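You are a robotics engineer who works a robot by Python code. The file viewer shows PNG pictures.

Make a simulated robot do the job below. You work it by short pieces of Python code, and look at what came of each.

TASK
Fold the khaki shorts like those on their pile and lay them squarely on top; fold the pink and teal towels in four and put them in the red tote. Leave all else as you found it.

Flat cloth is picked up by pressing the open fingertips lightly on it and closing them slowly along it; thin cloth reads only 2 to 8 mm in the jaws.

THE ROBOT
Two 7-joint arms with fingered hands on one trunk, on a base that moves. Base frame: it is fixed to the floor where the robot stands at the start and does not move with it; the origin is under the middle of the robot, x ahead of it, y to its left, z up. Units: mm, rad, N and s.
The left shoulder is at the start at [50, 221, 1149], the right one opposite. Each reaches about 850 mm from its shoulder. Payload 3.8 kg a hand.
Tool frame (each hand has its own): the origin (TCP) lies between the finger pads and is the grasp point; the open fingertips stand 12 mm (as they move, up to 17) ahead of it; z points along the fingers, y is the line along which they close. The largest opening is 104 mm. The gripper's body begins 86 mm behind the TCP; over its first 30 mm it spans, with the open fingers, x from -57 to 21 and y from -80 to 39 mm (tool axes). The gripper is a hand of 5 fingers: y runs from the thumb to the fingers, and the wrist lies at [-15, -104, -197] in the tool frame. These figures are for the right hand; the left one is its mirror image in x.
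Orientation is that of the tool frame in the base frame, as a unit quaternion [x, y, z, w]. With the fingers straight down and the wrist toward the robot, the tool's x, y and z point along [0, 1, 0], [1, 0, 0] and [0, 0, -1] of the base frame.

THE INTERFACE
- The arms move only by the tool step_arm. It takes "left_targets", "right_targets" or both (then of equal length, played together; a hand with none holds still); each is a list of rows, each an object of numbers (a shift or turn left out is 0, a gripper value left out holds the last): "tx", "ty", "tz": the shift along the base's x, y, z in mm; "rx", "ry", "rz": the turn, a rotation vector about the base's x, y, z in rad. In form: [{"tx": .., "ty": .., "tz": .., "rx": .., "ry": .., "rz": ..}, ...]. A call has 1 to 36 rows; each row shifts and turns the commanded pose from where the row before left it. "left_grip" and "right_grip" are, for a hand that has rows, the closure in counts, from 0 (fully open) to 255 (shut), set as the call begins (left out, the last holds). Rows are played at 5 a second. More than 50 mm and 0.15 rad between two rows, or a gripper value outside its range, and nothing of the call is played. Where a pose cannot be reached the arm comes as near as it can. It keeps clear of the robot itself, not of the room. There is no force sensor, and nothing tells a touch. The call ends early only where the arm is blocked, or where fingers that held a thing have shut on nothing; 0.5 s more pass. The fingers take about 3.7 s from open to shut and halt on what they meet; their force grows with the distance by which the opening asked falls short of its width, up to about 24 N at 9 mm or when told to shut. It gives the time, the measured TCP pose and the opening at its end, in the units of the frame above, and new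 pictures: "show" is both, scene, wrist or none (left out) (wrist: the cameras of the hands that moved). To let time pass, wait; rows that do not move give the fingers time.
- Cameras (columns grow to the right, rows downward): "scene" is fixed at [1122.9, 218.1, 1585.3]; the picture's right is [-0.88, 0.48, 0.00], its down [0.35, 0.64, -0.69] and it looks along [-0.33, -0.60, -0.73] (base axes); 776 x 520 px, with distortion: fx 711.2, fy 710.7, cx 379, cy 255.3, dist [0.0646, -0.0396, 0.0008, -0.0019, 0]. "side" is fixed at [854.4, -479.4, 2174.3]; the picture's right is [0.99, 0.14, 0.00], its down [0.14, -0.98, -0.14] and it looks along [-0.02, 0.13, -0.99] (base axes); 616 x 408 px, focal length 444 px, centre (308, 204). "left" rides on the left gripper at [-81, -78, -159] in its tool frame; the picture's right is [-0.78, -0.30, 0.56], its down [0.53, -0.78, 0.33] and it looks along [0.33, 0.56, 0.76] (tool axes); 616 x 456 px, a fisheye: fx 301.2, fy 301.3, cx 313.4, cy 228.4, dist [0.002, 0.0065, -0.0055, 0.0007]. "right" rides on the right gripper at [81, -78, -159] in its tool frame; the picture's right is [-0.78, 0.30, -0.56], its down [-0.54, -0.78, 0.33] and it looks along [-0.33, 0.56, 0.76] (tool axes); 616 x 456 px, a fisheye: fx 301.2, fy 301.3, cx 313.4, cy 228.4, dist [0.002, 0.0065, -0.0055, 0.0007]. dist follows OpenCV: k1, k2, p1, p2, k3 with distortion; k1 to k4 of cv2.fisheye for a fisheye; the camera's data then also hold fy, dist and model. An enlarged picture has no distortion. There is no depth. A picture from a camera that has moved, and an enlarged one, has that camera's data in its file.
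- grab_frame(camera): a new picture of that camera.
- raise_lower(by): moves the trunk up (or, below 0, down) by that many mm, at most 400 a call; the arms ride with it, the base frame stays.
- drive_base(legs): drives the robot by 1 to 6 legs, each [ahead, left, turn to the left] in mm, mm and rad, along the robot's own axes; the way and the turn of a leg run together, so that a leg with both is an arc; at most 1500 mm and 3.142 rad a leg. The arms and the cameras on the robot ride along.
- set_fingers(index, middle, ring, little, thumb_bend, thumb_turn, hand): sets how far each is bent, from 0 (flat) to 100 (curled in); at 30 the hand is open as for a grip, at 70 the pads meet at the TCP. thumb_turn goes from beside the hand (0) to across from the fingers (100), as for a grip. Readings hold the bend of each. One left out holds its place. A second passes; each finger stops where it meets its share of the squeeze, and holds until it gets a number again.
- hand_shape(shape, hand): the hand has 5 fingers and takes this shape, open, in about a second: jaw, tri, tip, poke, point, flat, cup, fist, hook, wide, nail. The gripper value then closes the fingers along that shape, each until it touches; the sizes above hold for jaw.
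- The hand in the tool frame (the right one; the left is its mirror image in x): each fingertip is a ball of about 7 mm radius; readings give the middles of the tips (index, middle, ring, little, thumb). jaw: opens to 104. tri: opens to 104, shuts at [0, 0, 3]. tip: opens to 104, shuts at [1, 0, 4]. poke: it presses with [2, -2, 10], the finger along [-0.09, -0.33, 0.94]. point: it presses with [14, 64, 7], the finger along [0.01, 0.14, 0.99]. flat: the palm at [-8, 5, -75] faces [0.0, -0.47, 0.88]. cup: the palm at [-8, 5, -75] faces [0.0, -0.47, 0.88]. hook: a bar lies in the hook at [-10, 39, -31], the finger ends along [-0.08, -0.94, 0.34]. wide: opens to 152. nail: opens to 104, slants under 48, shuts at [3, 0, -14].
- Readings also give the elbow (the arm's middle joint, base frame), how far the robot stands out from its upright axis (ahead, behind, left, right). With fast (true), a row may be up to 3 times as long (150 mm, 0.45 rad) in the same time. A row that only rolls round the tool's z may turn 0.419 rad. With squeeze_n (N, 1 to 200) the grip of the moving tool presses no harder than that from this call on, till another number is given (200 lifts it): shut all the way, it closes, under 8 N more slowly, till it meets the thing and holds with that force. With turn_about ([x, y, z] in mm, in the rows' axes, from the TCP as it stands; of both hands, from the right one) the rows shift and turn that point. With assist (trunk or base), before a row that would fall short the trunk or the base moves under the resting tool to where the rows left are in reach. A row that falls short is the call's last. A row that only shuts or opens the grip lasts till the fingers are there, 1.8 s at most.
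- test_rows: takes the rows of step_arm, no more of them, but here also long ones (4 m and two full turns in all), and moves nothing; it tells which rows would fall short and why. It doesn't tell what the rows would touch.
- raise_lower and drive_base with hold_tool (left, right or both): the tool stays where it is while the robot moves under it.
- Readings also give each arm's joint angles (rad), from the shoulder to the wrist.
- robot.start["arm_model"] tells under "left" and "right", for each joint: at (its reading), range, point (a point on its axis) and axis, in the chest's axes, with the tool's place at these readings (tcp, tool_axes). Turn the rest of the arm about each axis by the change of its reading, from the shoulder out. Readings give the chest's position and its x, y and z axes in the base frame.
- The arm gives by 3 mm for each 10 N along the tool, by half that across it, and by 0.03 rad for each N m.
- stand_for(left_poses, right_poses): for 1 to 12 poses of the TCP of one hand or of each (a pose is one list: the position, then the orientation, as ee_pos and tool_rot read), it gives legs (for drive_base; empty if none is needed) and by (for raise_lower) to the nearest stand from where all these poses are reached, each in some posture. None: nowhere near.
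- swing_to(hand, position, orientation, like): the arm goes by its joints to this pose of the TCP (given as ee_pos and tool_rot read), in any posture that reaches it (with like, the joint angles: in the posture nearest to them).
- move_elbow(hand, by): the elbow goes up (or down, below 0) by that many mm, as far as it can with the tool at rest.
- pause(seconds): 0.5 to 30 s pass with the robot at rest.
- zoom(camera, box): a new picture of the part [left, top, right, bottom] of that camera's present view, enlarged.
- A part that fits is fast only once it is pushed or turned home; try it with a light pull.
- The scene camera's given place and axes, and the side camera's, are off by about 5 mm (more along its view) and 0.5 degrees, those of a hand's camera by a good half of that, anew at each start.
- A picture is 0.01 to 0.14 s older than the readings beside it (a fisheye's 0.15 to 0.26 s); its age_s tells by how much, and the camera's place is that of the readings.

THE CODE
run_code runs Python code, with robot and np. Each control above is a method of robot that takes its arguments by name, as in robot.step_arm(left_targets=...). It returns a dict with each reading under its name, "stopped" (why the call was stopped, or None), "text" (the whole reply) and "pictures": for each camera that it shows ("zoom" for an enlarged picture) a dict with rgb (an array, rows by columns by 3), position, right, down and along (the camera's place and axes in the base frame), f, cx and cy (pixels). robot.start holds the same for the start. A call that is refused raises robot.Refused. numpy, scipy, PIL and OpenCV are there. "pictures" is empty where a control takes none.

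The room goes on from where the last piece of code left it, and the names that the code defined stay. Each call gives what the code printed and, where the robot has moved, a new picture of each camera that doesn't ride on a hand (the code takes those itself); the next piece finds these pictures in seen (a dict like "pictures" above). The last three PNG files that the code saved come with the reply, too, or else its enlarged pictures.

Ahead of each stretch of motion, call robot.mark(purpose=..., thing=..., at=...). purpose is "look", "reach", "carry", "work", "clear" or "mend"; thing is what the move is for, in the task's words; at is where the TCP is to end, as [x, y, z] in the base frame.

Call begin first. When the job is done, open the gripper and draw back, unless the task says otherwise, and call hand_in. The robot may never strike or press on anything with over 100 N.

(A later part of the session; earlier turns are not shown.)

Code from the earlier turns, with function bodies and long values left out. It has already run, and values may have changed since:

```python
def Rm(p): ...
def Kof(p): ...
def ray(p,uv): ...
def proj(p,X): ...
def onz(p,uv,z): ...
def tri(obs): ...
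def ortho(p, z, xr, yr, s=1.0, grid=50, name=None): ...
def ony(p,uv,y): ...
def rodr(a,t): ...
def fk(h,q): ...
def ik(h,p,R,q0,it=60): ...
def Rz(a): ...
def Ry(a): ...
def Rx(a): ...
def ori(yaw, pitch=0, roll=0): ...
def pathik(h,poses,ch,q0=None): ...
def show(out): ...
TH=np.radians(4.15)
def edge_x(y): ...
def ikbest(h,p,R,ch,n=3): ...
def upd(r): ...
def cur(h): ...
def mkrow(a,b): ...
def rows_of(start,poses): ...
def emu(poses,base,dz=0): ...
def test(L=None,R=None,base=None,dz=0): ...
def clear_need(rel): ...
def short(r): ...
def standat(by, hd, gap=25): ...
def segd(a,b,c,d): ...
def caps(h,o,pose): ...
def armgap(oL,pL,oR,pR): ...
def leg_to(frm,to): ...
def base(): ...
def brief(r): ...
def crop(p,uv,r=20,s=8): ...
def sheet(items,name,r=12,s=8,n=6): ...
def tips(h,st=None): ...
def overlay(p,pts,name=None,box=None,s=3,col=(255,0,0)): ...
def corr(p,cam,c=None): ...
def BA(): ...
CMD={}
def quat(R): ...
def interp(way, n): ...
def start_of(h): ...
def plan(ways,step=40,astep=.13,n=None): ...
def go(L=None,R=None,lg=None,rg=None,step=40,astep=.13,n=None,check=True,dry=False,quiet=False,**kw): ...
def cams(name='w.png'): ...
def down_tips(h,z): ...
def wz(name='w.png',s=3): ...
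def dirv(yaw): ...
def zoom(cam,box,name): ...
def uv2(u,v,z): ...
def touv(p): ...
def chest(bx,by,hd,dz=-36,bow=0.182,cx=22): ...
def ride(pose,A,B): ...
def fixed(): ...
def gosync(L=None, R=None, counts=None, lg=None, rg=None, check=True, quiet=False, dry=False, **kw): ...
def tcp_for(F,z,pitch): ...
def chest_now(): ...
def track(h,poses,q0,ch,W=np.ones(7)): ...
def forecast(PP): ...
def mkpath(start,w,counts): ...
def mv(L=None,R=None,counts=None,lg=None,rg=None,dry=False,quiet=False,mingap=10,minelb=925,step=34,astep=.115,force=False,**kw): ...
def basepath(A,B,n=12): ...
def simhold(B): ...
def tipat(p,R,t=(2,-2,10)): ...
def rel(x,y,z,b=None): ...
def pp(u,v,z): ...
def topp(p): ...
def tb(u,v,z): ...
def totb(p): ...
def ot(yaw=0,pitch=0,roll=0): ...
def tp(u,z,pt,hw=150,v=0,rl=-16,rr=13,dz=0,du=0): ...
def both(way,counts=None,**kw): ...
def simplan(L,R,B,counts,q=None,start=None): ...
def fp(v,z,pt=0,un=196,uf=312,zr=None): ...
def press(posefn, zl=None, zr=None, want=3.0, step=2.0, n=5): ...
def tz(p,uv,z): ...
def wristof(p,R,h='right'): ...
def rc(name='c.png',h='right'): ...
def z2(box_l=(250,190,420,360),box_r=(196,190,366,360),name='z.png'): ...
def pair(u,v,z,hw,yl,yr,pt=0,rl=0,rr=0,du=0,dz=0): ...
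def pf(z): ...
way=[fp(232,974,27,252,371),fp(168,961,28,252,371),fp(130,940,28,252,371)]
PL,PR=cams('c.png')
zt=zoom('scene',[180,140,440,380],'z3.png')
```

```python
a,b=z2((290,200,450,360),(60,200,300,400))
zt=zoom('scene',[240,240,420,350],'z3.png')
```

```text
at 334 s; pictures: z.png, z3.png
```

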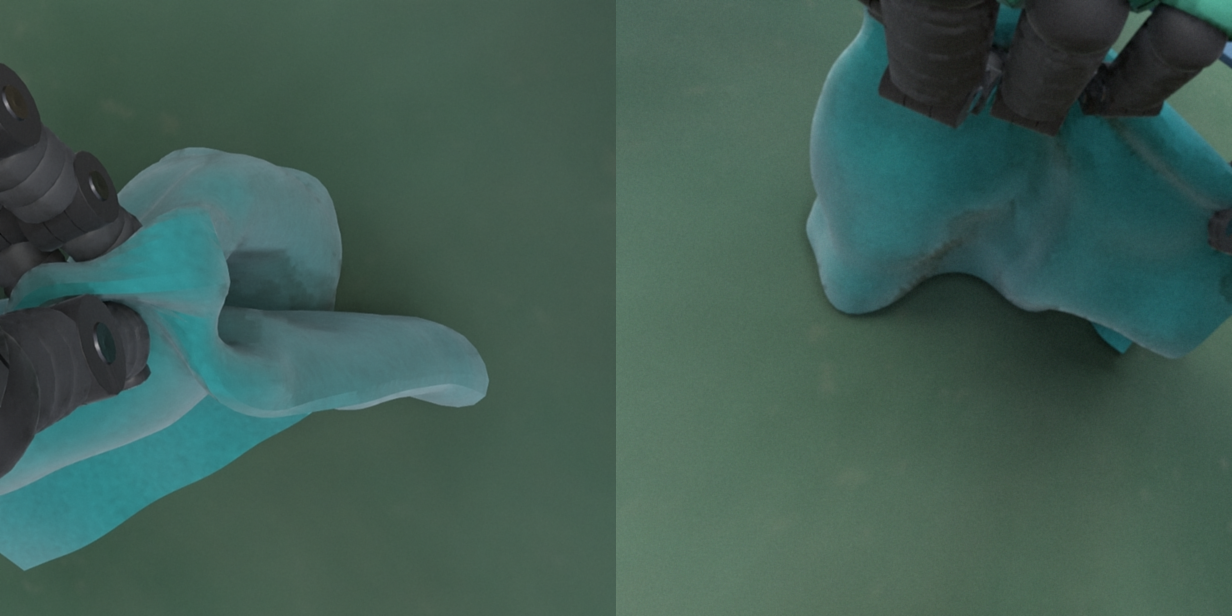

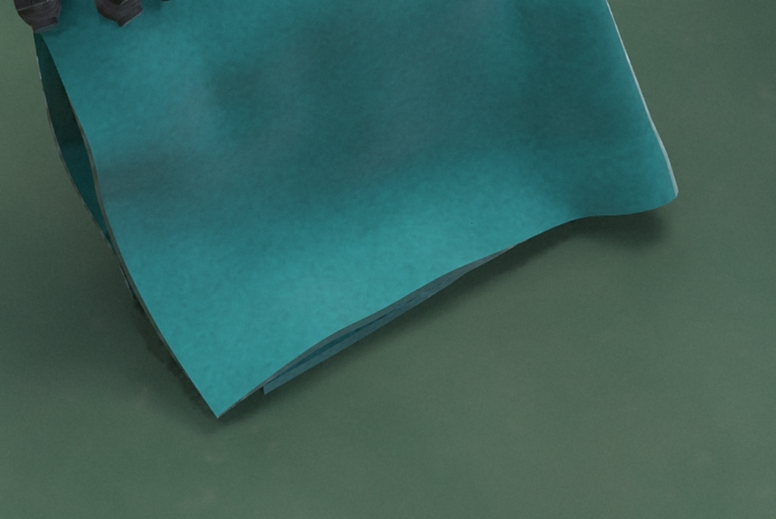

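```python
print('right cam',[tz(b,(u-616,v),808) for u,v in[(850,314),(950,272),(1040,310),(1122,352)]])
print('left cam',[tz(a,uv,808) for uv in[(335,305),(340,250),(325,182),(25,568)]])
print('scene',[tz(zt,uv,808) for uv in[(218,417),(264,393),(440,290),(135,305)]])
print(totb(b['position']),b['position'][2],totb(a['position']),a['position'][2])
for p in [(a,(325,182),b,(808-616,228)),(a,(190,148),b,(815-616,130))]:
    q=tri([(p[0],p[1]),(p[2],p[3])]);print(q,totb(q[0]))
```

```text
right cam [array([268., 107.]), array([290., 141.]), array([337., 142.]), array([387., 139.])]
left cam [array([248., 175.]), array([238., 162.]), array([230., 142.]), array([393., 204.])]
scene [array([388., 200.]), array([371., 200.]), array([302., 195.]), array([389., 145.])]
[289.6 -16.7] 1044.4751626061322 [170.7 124.8] 1119.5954988906437
(array([ 794.3, -432.2,  796.7]), [array([ 2.1, -5.5]), array([ 5.5, -0.5])]) [231.2 141.5]
(array([ 799.6, -460.1,  891.1]), [array([  4.7, -12.1]), array([12.5, -0.3])]) [234.4 113.2]
at 334 s; pictures: none, as the robot has not moved
```

```python
for ve,pt in[(0,22),(-20,18),(-40,14)]:
    print(ve,pt)
    _=both([fp(ve+85,930,26,250,369),fp(ve+35,885,24,250,369),fp(ve,832,pt,250,369),fp(ve-18,840,pt,250,369),fp(ve-26,862,pt-2,250,369)],[3,3,3,2,2],dry=True)
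```

```text
0 22
PLAN [3, 3, 3, 2, 2] left hand would fall short: row 10, 11 (row 10: joint 2 at its end (1 is at the shoulder); short by 6.0 mm and 0.0 rad; the last pose is in reach with the trunk moved by -150.0 mm; with assist the robot looks for a place from which the rows are in reach) gap 26 elbow over table {'left': 1111, 'right': 1009} {'left_targets': (25, 0.02), 'right_targets': (25, 0.02)}
   left [ 1.47 -0.4  -1.59  0.65  1.53 -1.2  -0.49] [ 654. -284. 1121.]
   right [ 0.95  0.57 -0.45  0.86  1.7  -1.64 -1.59] [ 642. -734. 1027.]
-20 18
PLAN [3, 3, 3, 2, 2] left hand would fall short: row 10, 11 (row 10: joint 2 at its end (1 is at the shoulder); short by 11.0 mm and 0.0 rad; the last pose is in reach with the trunk moved by -150.0 mm; with assist the robot looks for a place from which the rows are in reach) gap 26 elbow over table {'left': 1107, 'right': 1010} {'left_targets': (25, 0.03), 'right_targets': (25, 0.03)}
   left [ 1.45 -0.4  -1.57  0.61  1.55 -1.14 -0.52] [ 654. -284. 1118.]
   right [ 0.97  0.6  -0.47  0.86  1.66 -1.65 -1.59] [ 643. -741. 1034.]
-40 14
PLAN [3, 3, 3, 2, 2] left hand would fall short: row 7, 10, 11 (row 7: joint 2 at its end (1 is at the shoulder); short by 25.0 mm and 0.052 rad; the last pose is in reach with the trunk moved by -150.0 mm; with assist the robot looks for a place from which the rows are in reach) gap 26 elbow over table {'left': 1103, 'right': 1012} {'left_targets': (33, 0.06), 'right_targets': (33, 0.06)}
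   left [ 1.44 -0.4  -1.55  0.57  1.57 -1.08 -0.55] [ 653. -285. 1115.]
   right [ 0.99  0.62 -0.5   0.86  1.62 -1.66 -1.59] [ 644. -746. 1040.]
at 334 s; pictures: scene, side
```

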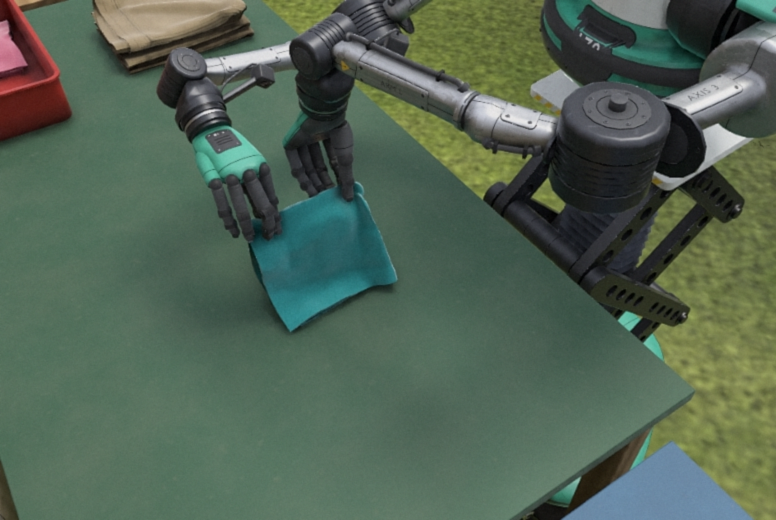

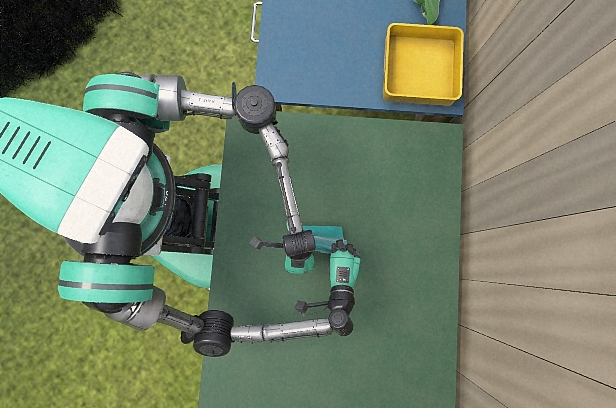

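```python
r=both([fp(95,930,27,251,371),fp(62,898,26,251,371)],[2,3])
a,b=z2((290,170,490,370),(60,170,300,410))
zt=zoom('scene',[200,190,420,360],'z3.png')
```

```text
t 335.9 stopped None
  left [821.6, -509.8, 899.0] err [1.7 0.2 1. ] w 0.0 bend [69.0, 69.0, 72.0, 72.0, 68.0] q [1.59, -0.15, -1.62, 1.09, 1.57, -1.32, -0.34] elb [681.0, -212.8, 1148.1]
  right [938.1, -500.4, 897.5] err [-1.4  0.9 -0.5] w 0.0 bend [67.0, 68.0, 72.0, 72.0, 66.0] q [0.9, 0.49, -0.43, 1.06, 1.74, -1.56, -1.41] elb [640.1, -714.0, 1009.0]
at 336 s; pictures: scene, side, z.png, z3.png
```

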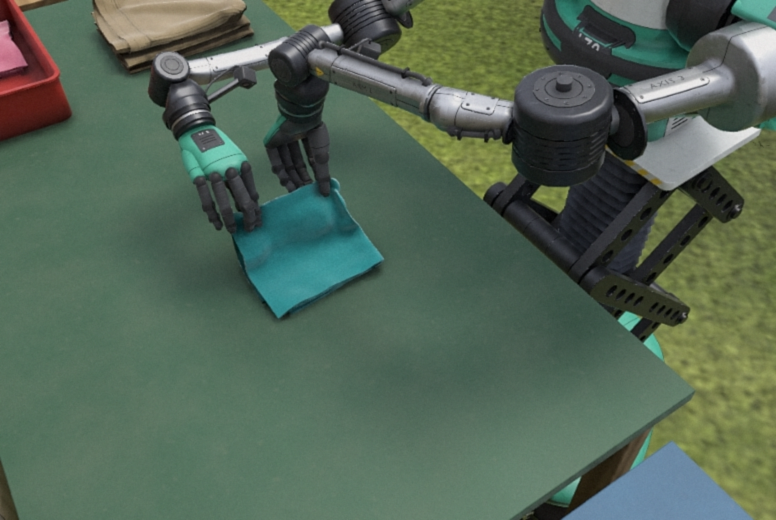

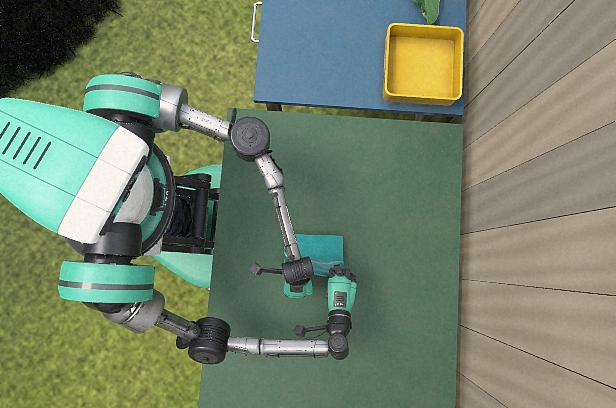

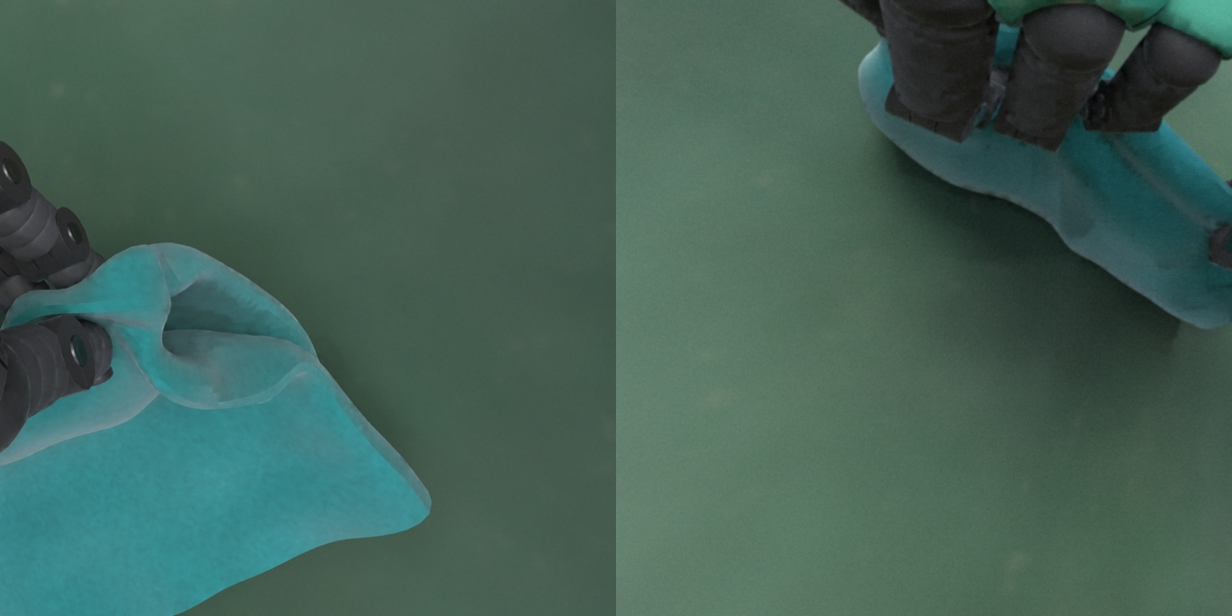

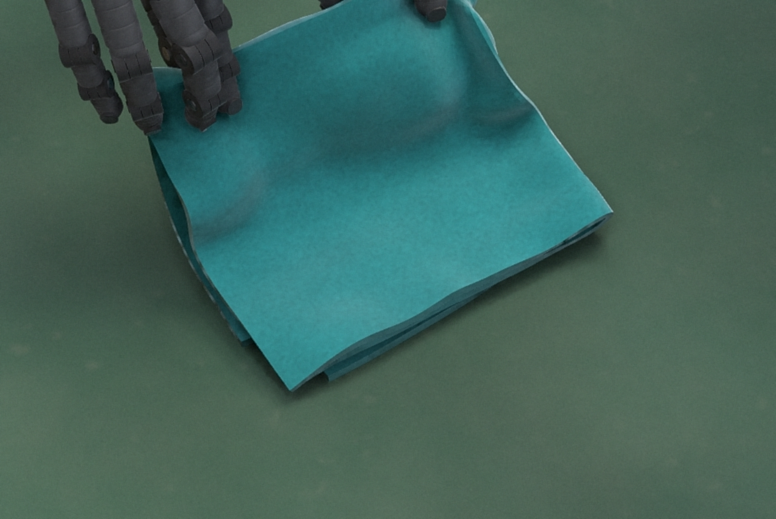

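```python
print([tz(zt,uv,z) for uv,z in[((290,390),816),((612,211),826),((240,341),808),((328,379),810)]])
r=both([fp(36,858,25,251,371),fp(23,832,23,251,371)],[2,3])
zt=zoom('scene',[190,180,410,350],'z1.png')
robot.mark(purpose='clear',thing='teal towel',at=[float(x) for x in tb(371,12,900)])
way=[fp(19,834,23,251,371),fp(7,840,22,251,371),fp(0,862,19,251,371),fp(14,905,12,249,373)]
r=both(way,[3,4,2,2],lg=150,rg=150)
zt=zoom('scene',[190,180,410,350],'z3.png')
PL,PR=cams('c.png')
```

```text
[array([393., 176.]), array([217., 172.]), array([397., 131.]), array([374., 175.])]
t 337.2 stopped None
  left [824.3, -548.7, 833.8] err [1.6 0.2 1.8] w 0.0 bend [69.0, 69.0, 72.0, 72.0, 68.0] q [1.43, -0.29, -1.61, 0.86, 1.46, -1.21, -0.42] elb [663.0, -254.0, 1107.0]
  right [941.0, -539.7, 832.9] err [-1.4  0.5  0.9] w 0.0 bend [67.0, 68.0, 72.0, 72.0, 66.0] q [0.91, 0.48, -0.44, 0.84, 1.69, -1.58, -1.61] elb [643.1, -709.9, 1010.1]
t 340.0 stopped None
  left [821.6, -558.3, 905.9] err [ 0.3 -0.3  0.9] w 43.5 bend [53.0, 54.0, 54.0, 53.0, 53.0] q [1.47, -0.12, -1.47, 1.14, 1.48, -1.18, -0.35] elb [677.9, -204.9, 1120.0]
  right [945.0, -549.5, 905.5] err [-0.  -0.5  0.5] w 42.9 bend [53.0, 54.0, 54.0, 54.0, 52.0] q [0.99, 0.58, -0.52, 1.1, 1.62, -1.6, -1.35] elb [647.0, -734.9, 1035.0]
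at 340 s; pictures: scene, side, z1.png, z3.png, c.png
```

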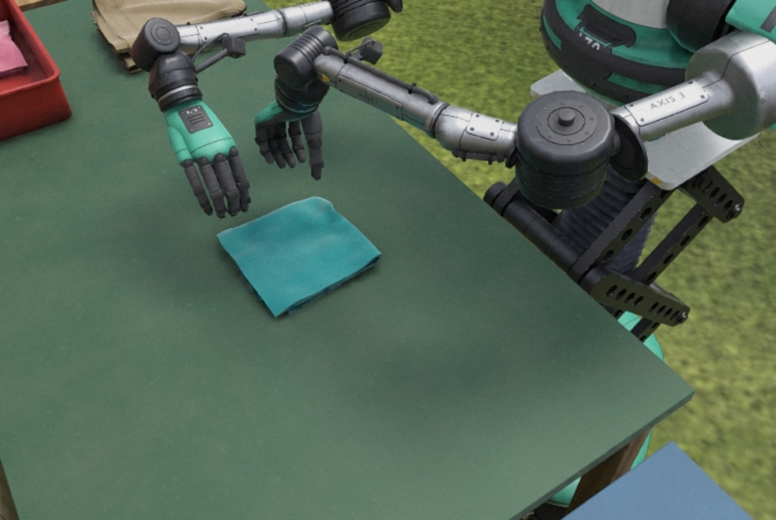

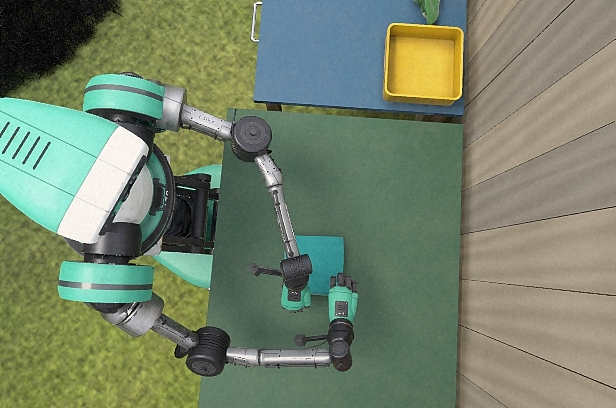

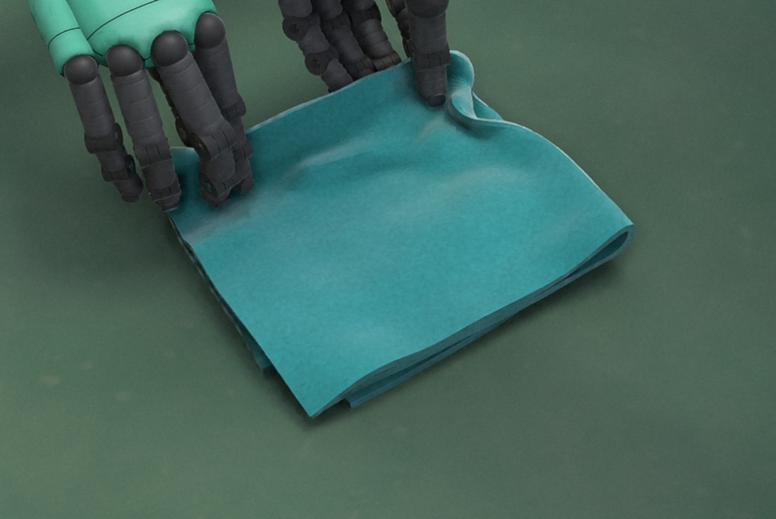

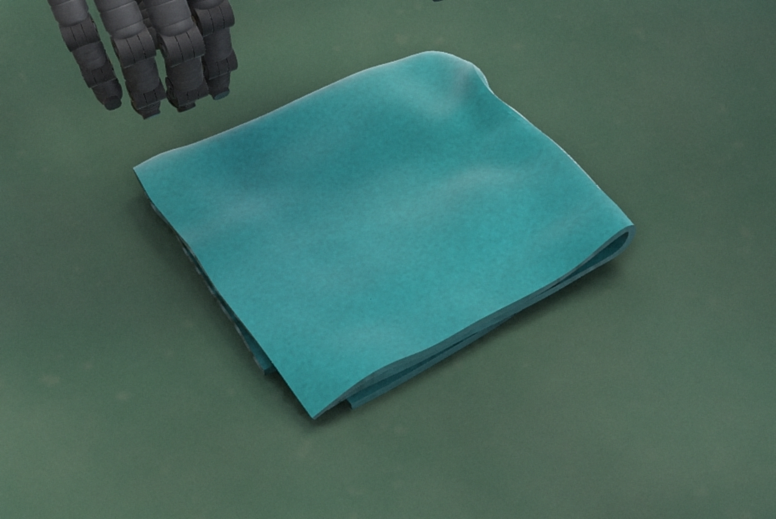

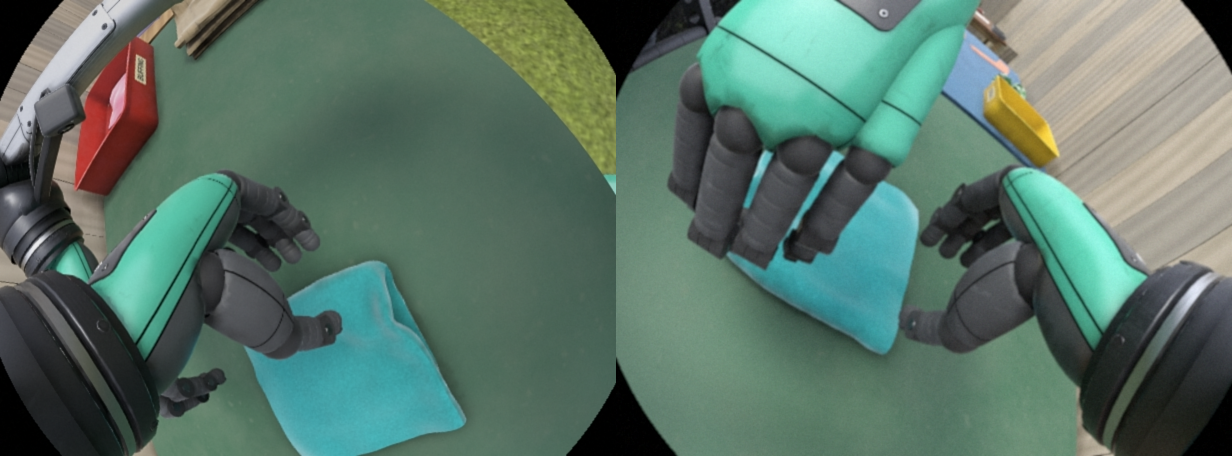

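```python
Q={}
for nm,obs in [('near-right',[(zt,(440,52)),(PL,(380,262))]),('near-left',[(zt,(632,226)),(PL,(465,424))]),('far-left',[(zt,(314,417)),(PR,(919-616,212))]),('far-right',[(zt,(134,168)),(PR,(886-616,353))])]:
    q=tri(obs);Q[nm]=totb(q[0]);print(nm,q,Q[nm])
cen=np.mean(list(Q.values()),0);print(cen)
UC,VC=303,cen[1]+3
robot.mark(purpose='reach',thing='teal towel',at=[float(x) for x in tb(UC,VC,824)])
L=[(tb(235,215,955),ot(-75,0,0)),(tb(275,420,965),ot(-45,8,0))]
R=[(tb(350,25,912),ot(62,0,0)),(tb(UC,VC,848),ot(0))]
r=mv(L=L,R=R,counts=[6,10],rg=0)
zs=zoom('scene',[190,160,430,350],'z1.png')
PL,PR=cams('c.png')
```

```text
near-right (array([ 800.7, -569.3,  824.6]), [array([8.2, 2.6]), array([-5. , -1.1])]) [227.6   4.2]
near-left (array([ 780.2, -407.8,  833.8]), [array([ 1.1, -0.1]), array([-0.7, -0. ])]) [218.8 166.8]
far-left (array([ 954.3, -390.6,  814.2]), [array([ 0.9, -0.2]), array([0.3, 0.3])]) [393.7 171.3]
far-right (array([ 972.5, -573. ,  822.3]), [array([-0.5, -0.1]), array([-0.2, -0.2])]) [398.6 -11.9]
[309.7  82.6]
t 343.7 stopped None
  left [818.6, -151.1, 965.3] err [0.7 0.1 0.3] w 43.5 bend [53.0, 54.0, 54.0, 53.0, 53.0] q [1.3, 1.36, -1.24, 2.18, 1.35, -0.84, 0.03] elb [459.0, 123.1, 1152.0]
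  right [869.8, -482.7, 848.1] err [-0.2 -0.   0.1] w 95.6 bend [31.0, 30.0, 30.0, 30.0, 35.0] q [0.54, 0.62, -0.69, 2.03, 0.31, -1.46, 0.82] elb [561.9, -749.0, 961.1]
at 344 s; pictures: scene, side, z1.png, c.png
```

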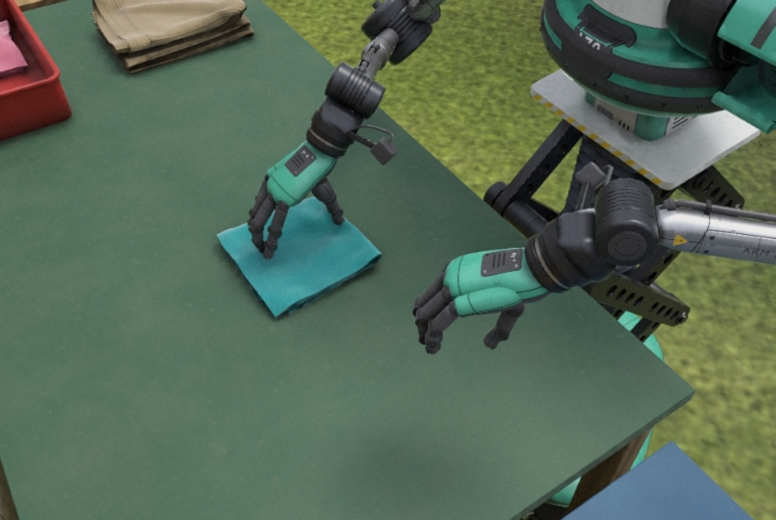

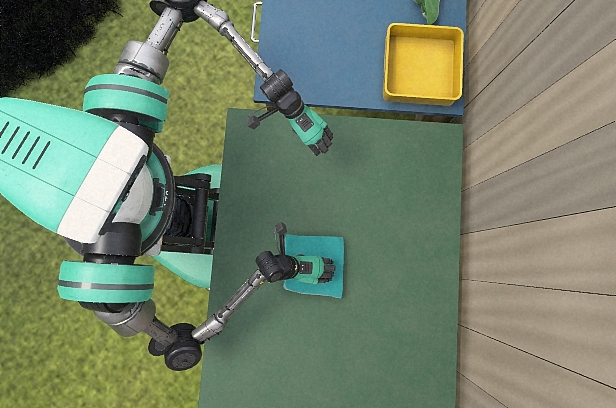

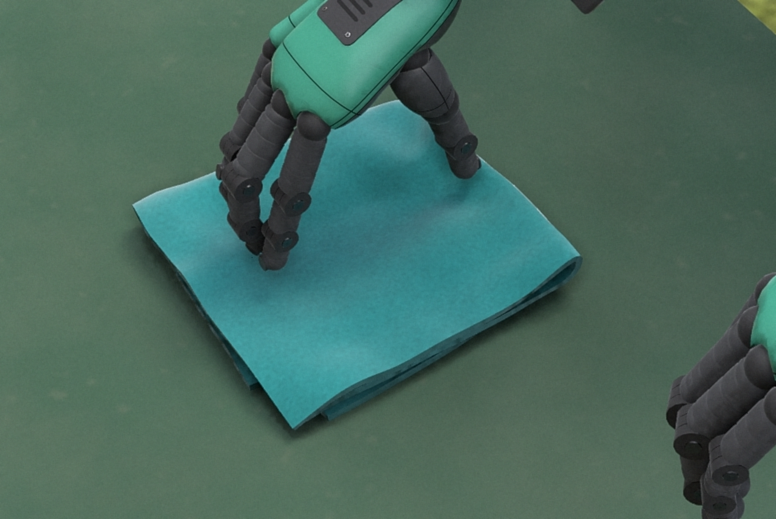

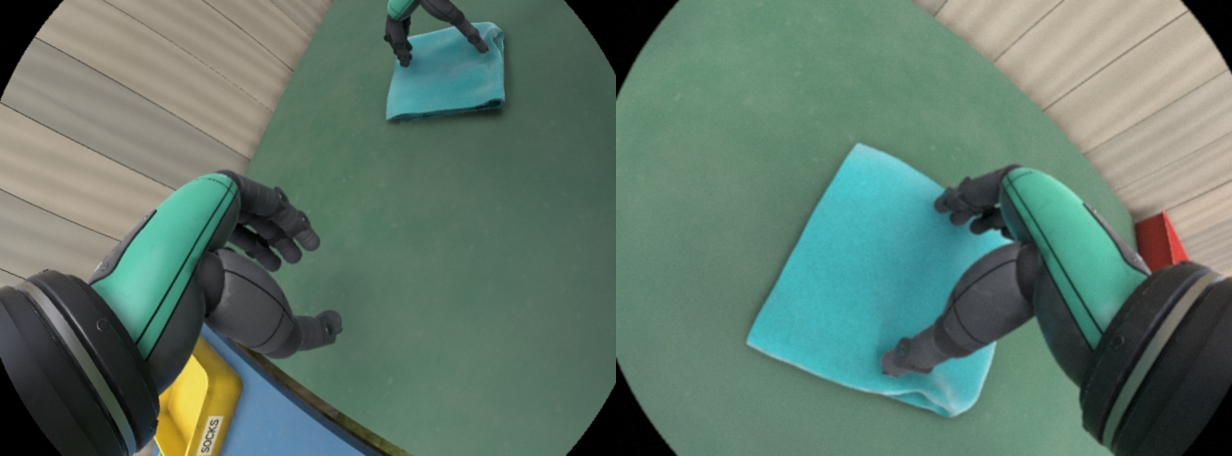

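```python
UC=305
pf=lambda z:{'right':(tb(UC,VC,z['right']),ot(0))}
r=mv(R=[pf({'right':821})['right']],counts=[3])
Z=press(pf,zr=821,want=3.0,step=2.0,n=4);print(Z)
r=mv(R=[pf({'right':Z['right']+0.5})['right'],pf({'right':Z['right']+1.5})['right']],counts=[1,7],rg=125)
zs=zoom('scene',[190,160,430,350],'z1.png')
zl=zoom('left',[360,0,530,140],'z2.png')
```

```text
t 347.3 stopped None
  right [872.3, -481.9, 823.6] err [0.3 0.6 2.6] w 95.6 bend [31.0, 30.0, 30.0, 30.0, 35.0] q [0.51, 0.62, -0.7, 1.99, 0.28, -1.38, 0.82] elb [555.0, -747.0, 956.0]
{'right': np.float64(820.6)}
t 350.4 stopped None
  right [873.1, -481.9, 825.2] err [1.1 0.6 3.1] w 33.1 bend [58.0, 57.0, 62.0, 63.0, 57.0] q [0.51, 0.62, -0.7, 1.99, 0.28, -1.39, 0.82] elb [556.0, -747.1, 956.0]
at 350 s; pictures: scene, side, z1.png, z2.png
```

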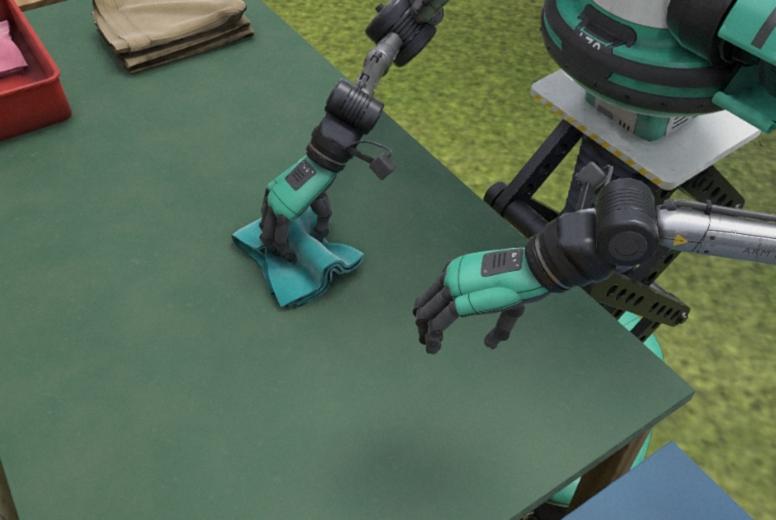

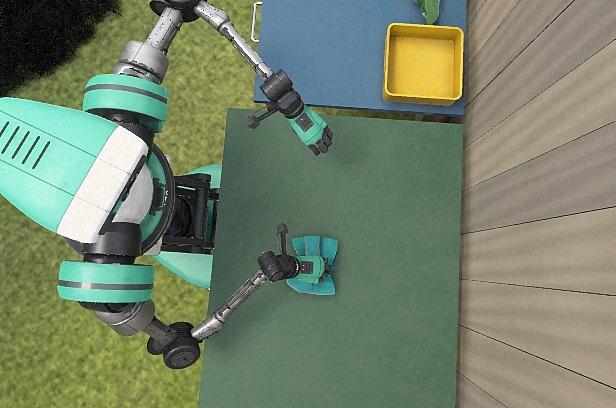

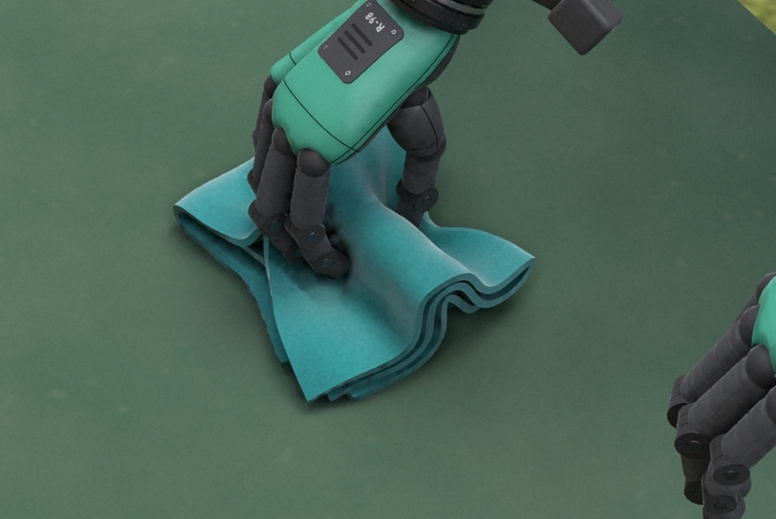

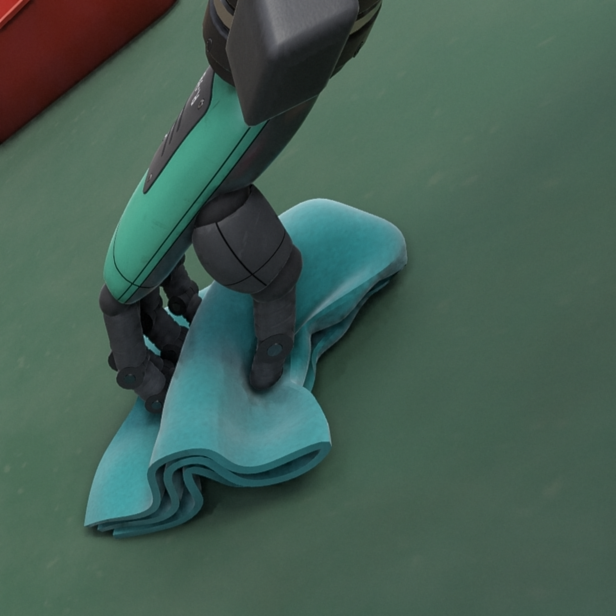

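```python
A=base();B=standat(-1012,37,28);lg=leg_to(A,B);print(B,lg)
pre=ride((tb(470,-535,990),ot(0,8)),B,A);print(totb(pre[0]))
for s in np.linspace(0,1,11):
    th=lg[2]*s;d=Rz(A[2])@Rz(th/2)@np.array([lg[0]*s,lg[1]*s,0])*np.sinc(th/2/np.pi);C=(A[0]+d[0],A[1]+d[1],A[2]+th)
    print(np.round(C,2),'gap',round(edge_x(C[1])-C[0]-clear_need(C[2]-TH)),'R',totb(ride(pre,A,C)[0]).round(),'L',totb(ride(cur('left'),A,C)[0]).round())
r=mv(R=[pf({'right':823})['right']],counts=[7],rg=255)
robot.mark(purpose='carry',thing='teal towel',at=[float(x) for x in tb(607,-540,832)])
r=mv(R=[pf({'right':850})['right'],(tb(UC,VC-5,905),ot(-1,0))],counts=[3,3])
zs=zoom('scene',[190,130,430,320],'z1.png')
zl=zoom('left',[330,0,540,150],'z2.png')
```

```text
(np.float64(361.54825415743505), -1012, np.float64(0.7182029871956667)) [-254.9873852193219, -585.7047415448728, 0.6402029871956667]
[ 304.8 -309.3]
[ 369.4 -384.1    0.1] gap 21 R [ 305. -309.] L [275. 420.]
[ 350.5 -445.1    0.1] gap 36 R [ 314. -336.] L [238. 390.]
[ 335.5 -507.2    0.2] gap 48 R [ 326. -362.] L [203. 357.]
[ 324.6 -570.1    0.3] gap 57 R [ 339. -388.] L [171. 323.]
[ 317.6 -633.6    0.3] gap 63 R [ 353. -412.] L [140. 286.]
[ 314.8 -697.4    0.4] gap 65 R [ 369. -435.] L [112. 248.]
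[ 316.  -761.3    0.5] gap 64 R [ 387. -458.] L [ 86. 207.]
[ 321.4 -824.9    0.5] gap 60 R [ 406. -479.] L [ 63. 165.]
[ 330.8 -888.1    0.6] gap 53 R [ 426. -499.] L [ 43. 122.]
[ 344.2 -950.5    0.7] gap 42 R [ 447. -518.] L [25. 78.]
[  361.6 -1012.      0.7] gap 29 R [ 470. -535.] L [11. 32.]
t 352.5 stopped None
  right [873.1, -481.7, 825.2] err [1.1 0.8 2.2] w 13.9 bend [63.0, 64.0, 66.0, 70.0, 63.0] q [0.51, 0.62, -0.7, 1.99, 0.28, -1.39, 0.82] elb [556.2, -747.1, 957.1]
t 354.4 stopped None
  right [872.4, -487.5, 905.6] err [0.  0.  0.6] w 13.1 bend [63.0, 65.0, 69.0, 70.0, 63.0] q [0.64, 0.62, -0.63, 2.09, 0.4, -1.6, 0.8] elb [581.8, -748.1, 974.1]
at 355 s; pictures: scene, side, z1.png, z2.png
```

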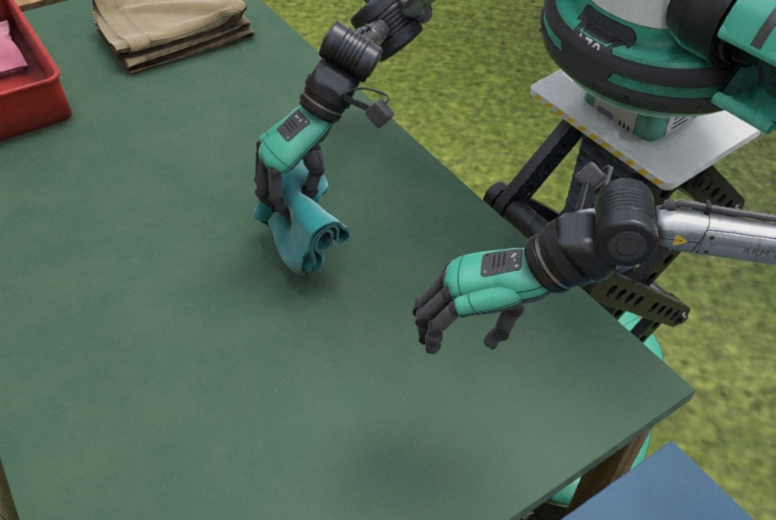

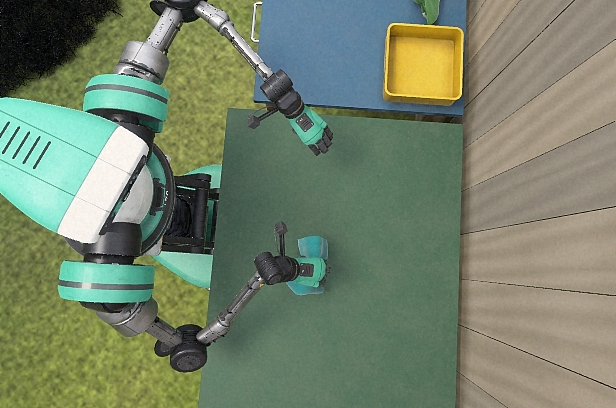

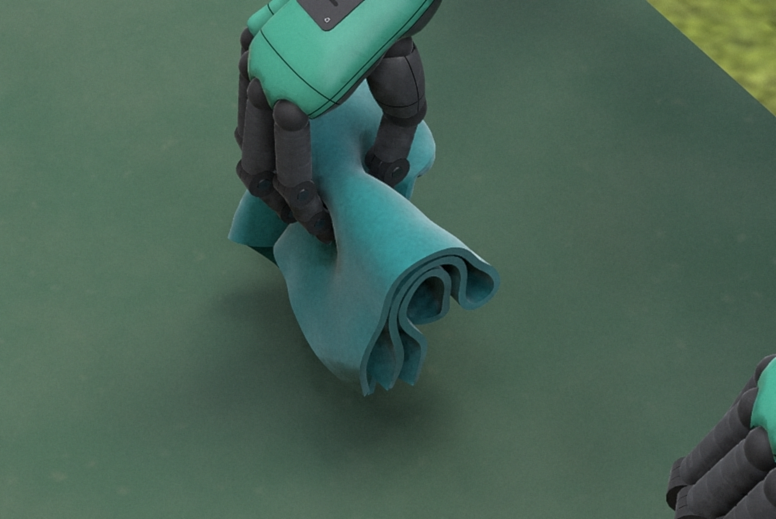

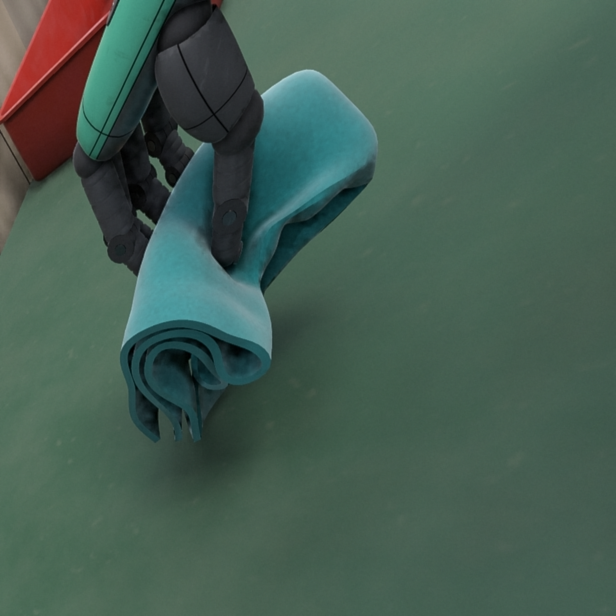

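```python
r=mv(R=[(tb(306,10,975),ot(-8,2)),pre],counts=[3,9])
r=upd(robot.drive_base(legs=[leg_to(base(),B)]));CMD.clear();print(r['stopped'],base(),totb(cur('right')[0]),r['right_grip_width'])
PR=rc()
zs=zoom('scene',[0,0,200,140],'z1.png')
W=[(tb(590,-540,980),ot(0,10)),(tb(655,-540,945),ot(0,12)),(tb(658,-540,892),ot(0,12))]
_=mv(R=W+[(tb(635,-540,866),ot(0,8)),(tb(607,-540,835),ot(0,0))],counts=[4,3,3,3,3],dry=True)
```

```text
t 358.2 stopped None
  right [901.0, -877.1, 990.1] err [ 0.6 -0.7  0.1] w 11.8 bend [64.0, 64.0, 68.0, 70.0, 64.0] q [0.16, 1.07, 0.28, 1.87, 0.61, -1.41, 0.71] elb [480.0, -858.9, 1044.9]
None (385.9, -1027.9, 0.736) [ 495.4 -530.4] 9.7
PLAN [4, 3, 3, 3, 3] every row is in reach gap 342 elbow over table {'right': 1032} {'right_targets': (29, 0.05)}
   right [ 0.71  0.86 -0.22  1.01  0.56 -1.04  0.44] [  810. -1230.  1032.]
at 364 s; pictures: scene, side, c.png, z1.png
```

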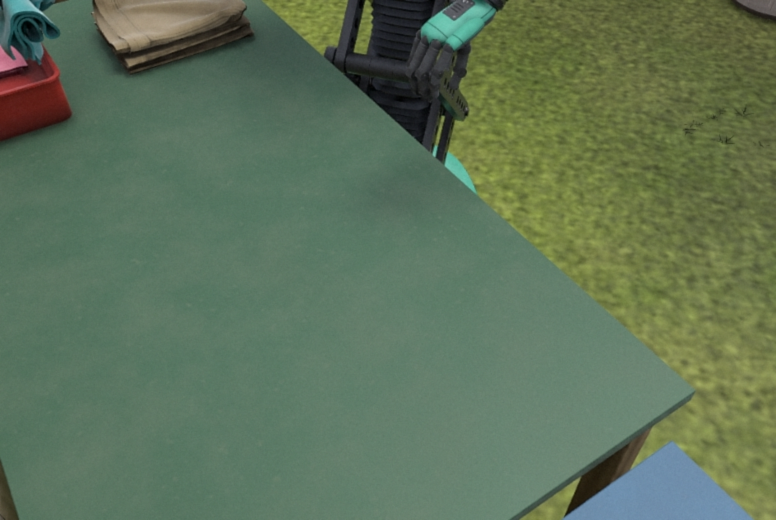

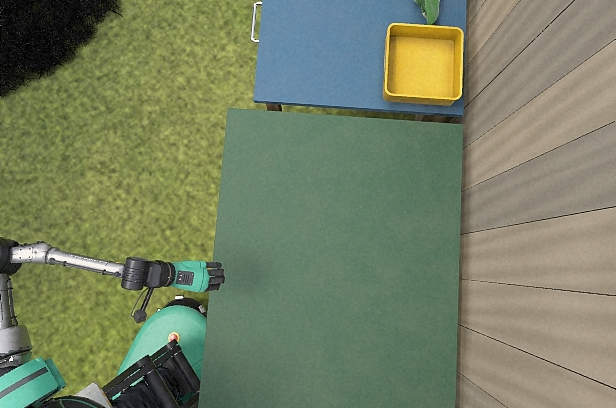

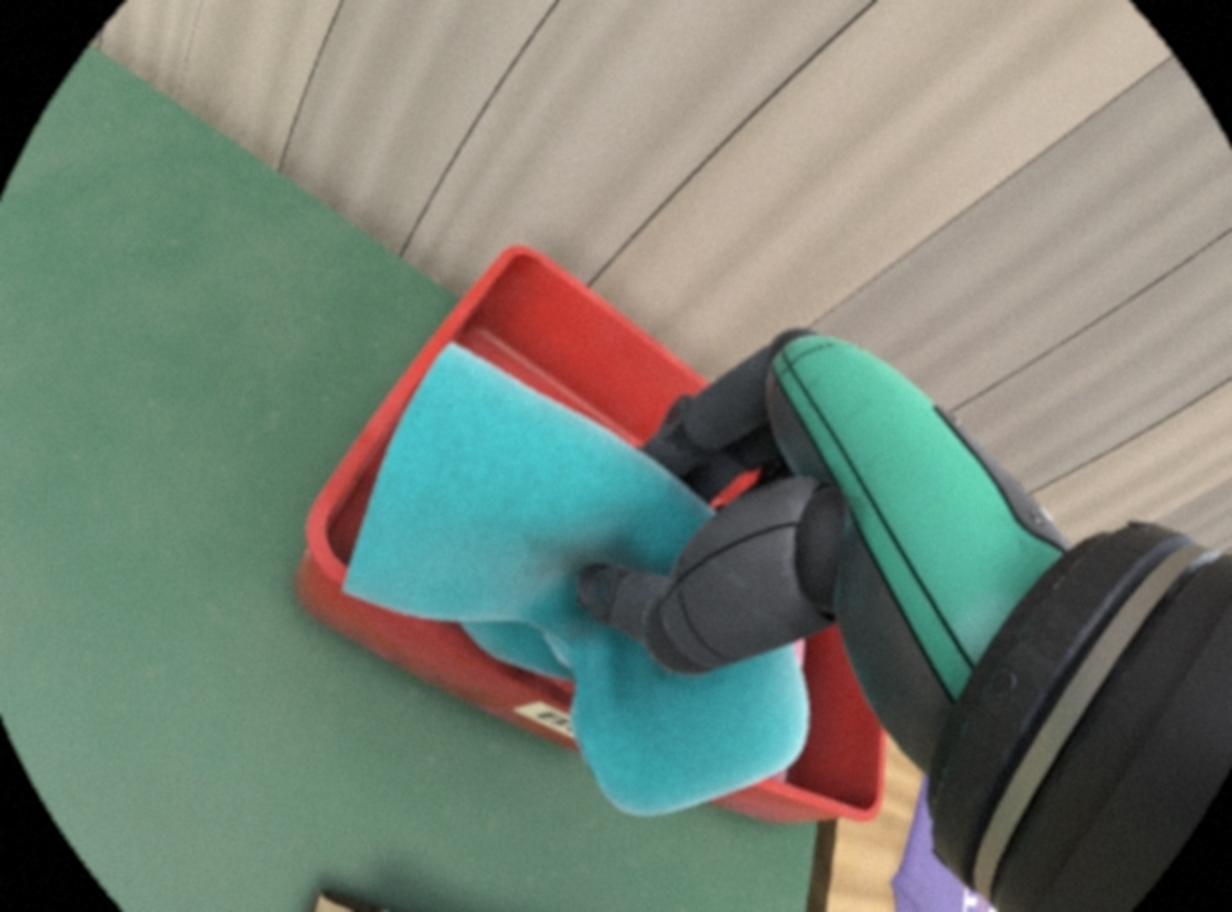

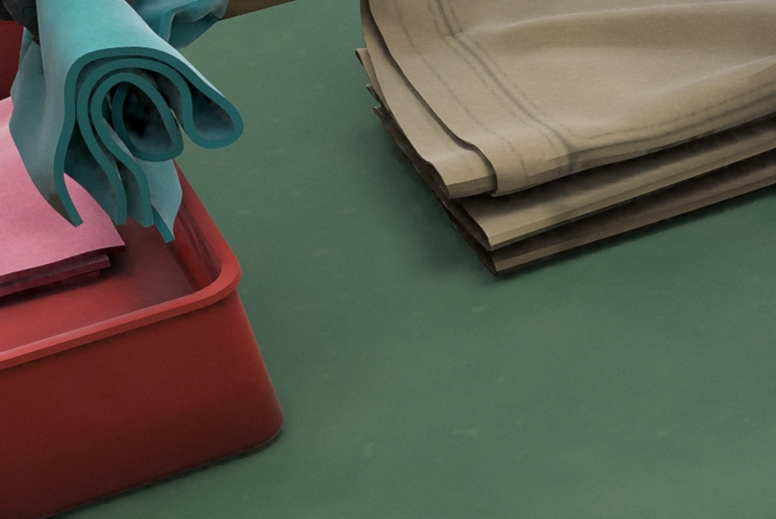

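```python
for nm,obs in [('near-left',[(zs,(243,122)),(PR,(344/2,592/2))]),('ridge-left',[(zs,(72,65)),(PR,(452/2,343/2))])]:
    q=tri(obs);print(nm,q,totb(q[0]))
for uv in[(168,240),(120,225),(78,224)]: print([(z,tz(zs,uv,z).tolist()) for z in(900,915,930,945)])
print('rim',[tz(PR,(u/2,v/2),890) for u,v in[(525,257),(325,520),(420,385)]],totb(cur('right')[0]))
```

```text
near-left (array([ 1058.1, -1017.4,   958.8]), [array([1.4, 0.1]), array([ 0.6, -0.7])]) [ 451.9 -461.3]
ridge-left (array([1117.8, -999.9, 1011.2]), [array([1.6, 0.8]), array([ 0.9, -0.6])]) [ 512.7 -448.2]
[(900, [500.0, -487.0]), (915, [502.0, -460.0]), (930, [504.0, -433.0]), (945, [507.0, -406.0])]
[(900, [515.0, -513.0]), (915, [517.0, -486.0]), (930, [519.0, -458.0]), (945, [521.0, -430.0])]
[(900, [532.0, -526.0]), (915, [533.0, -498.0]), (930, [535.0, -469.0]), (945, [537.0, -441.0])]
rim [array([ 733., -447.]), array([ 498., -442.]), array([ 589., -443.])] [ 495.4 -530.4]
at 364 s; pictures: none, as the robot has not moved
```

```python
V=-538
W=[(tb(600,V,985),ot(0,11)),(tb(664,V,945),ot(0,14)),(tb(668,V,888),ot(0,14)),(tb(640,V,873),ot(0,14)),(tb(615,V,858),ot(0,11))]
_=mv(R=W+[(tb(597,V,835),ot(0,0))],counts=[3,3,3,2,2,3],dry=True)
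r=mv(R=W,counts=[3,3,3,2,2])
PR=rc()
zs=zoom('scene',[0,0,120,140],'z1.png')
```

```text
PLAN [3, 3, 3, 2, 2, 3] every row is in reach gap 342 elbow over table {'right': 1025} {'right_targets': (40, 0.06)}
   right [ 0.66  0.89 -0.22  1.08  0.58 -1.05  0.49] [  805. -1242.  1030.]
t 366.5 stopped None
  right [1226.3, -1082.5, 857.9] err [-0.  -0.4 -0.1] w 9.3 bend [63.0, 65.0, 70.0, 71.0, 65.0] q [0.55, 0.89, -0.14, 1.2, 0.43, -0.93, 0.6] elb [794.0, -1257.1, 1019.8]
at 367 s; pictures: scene, side, c.png, z1.png
```

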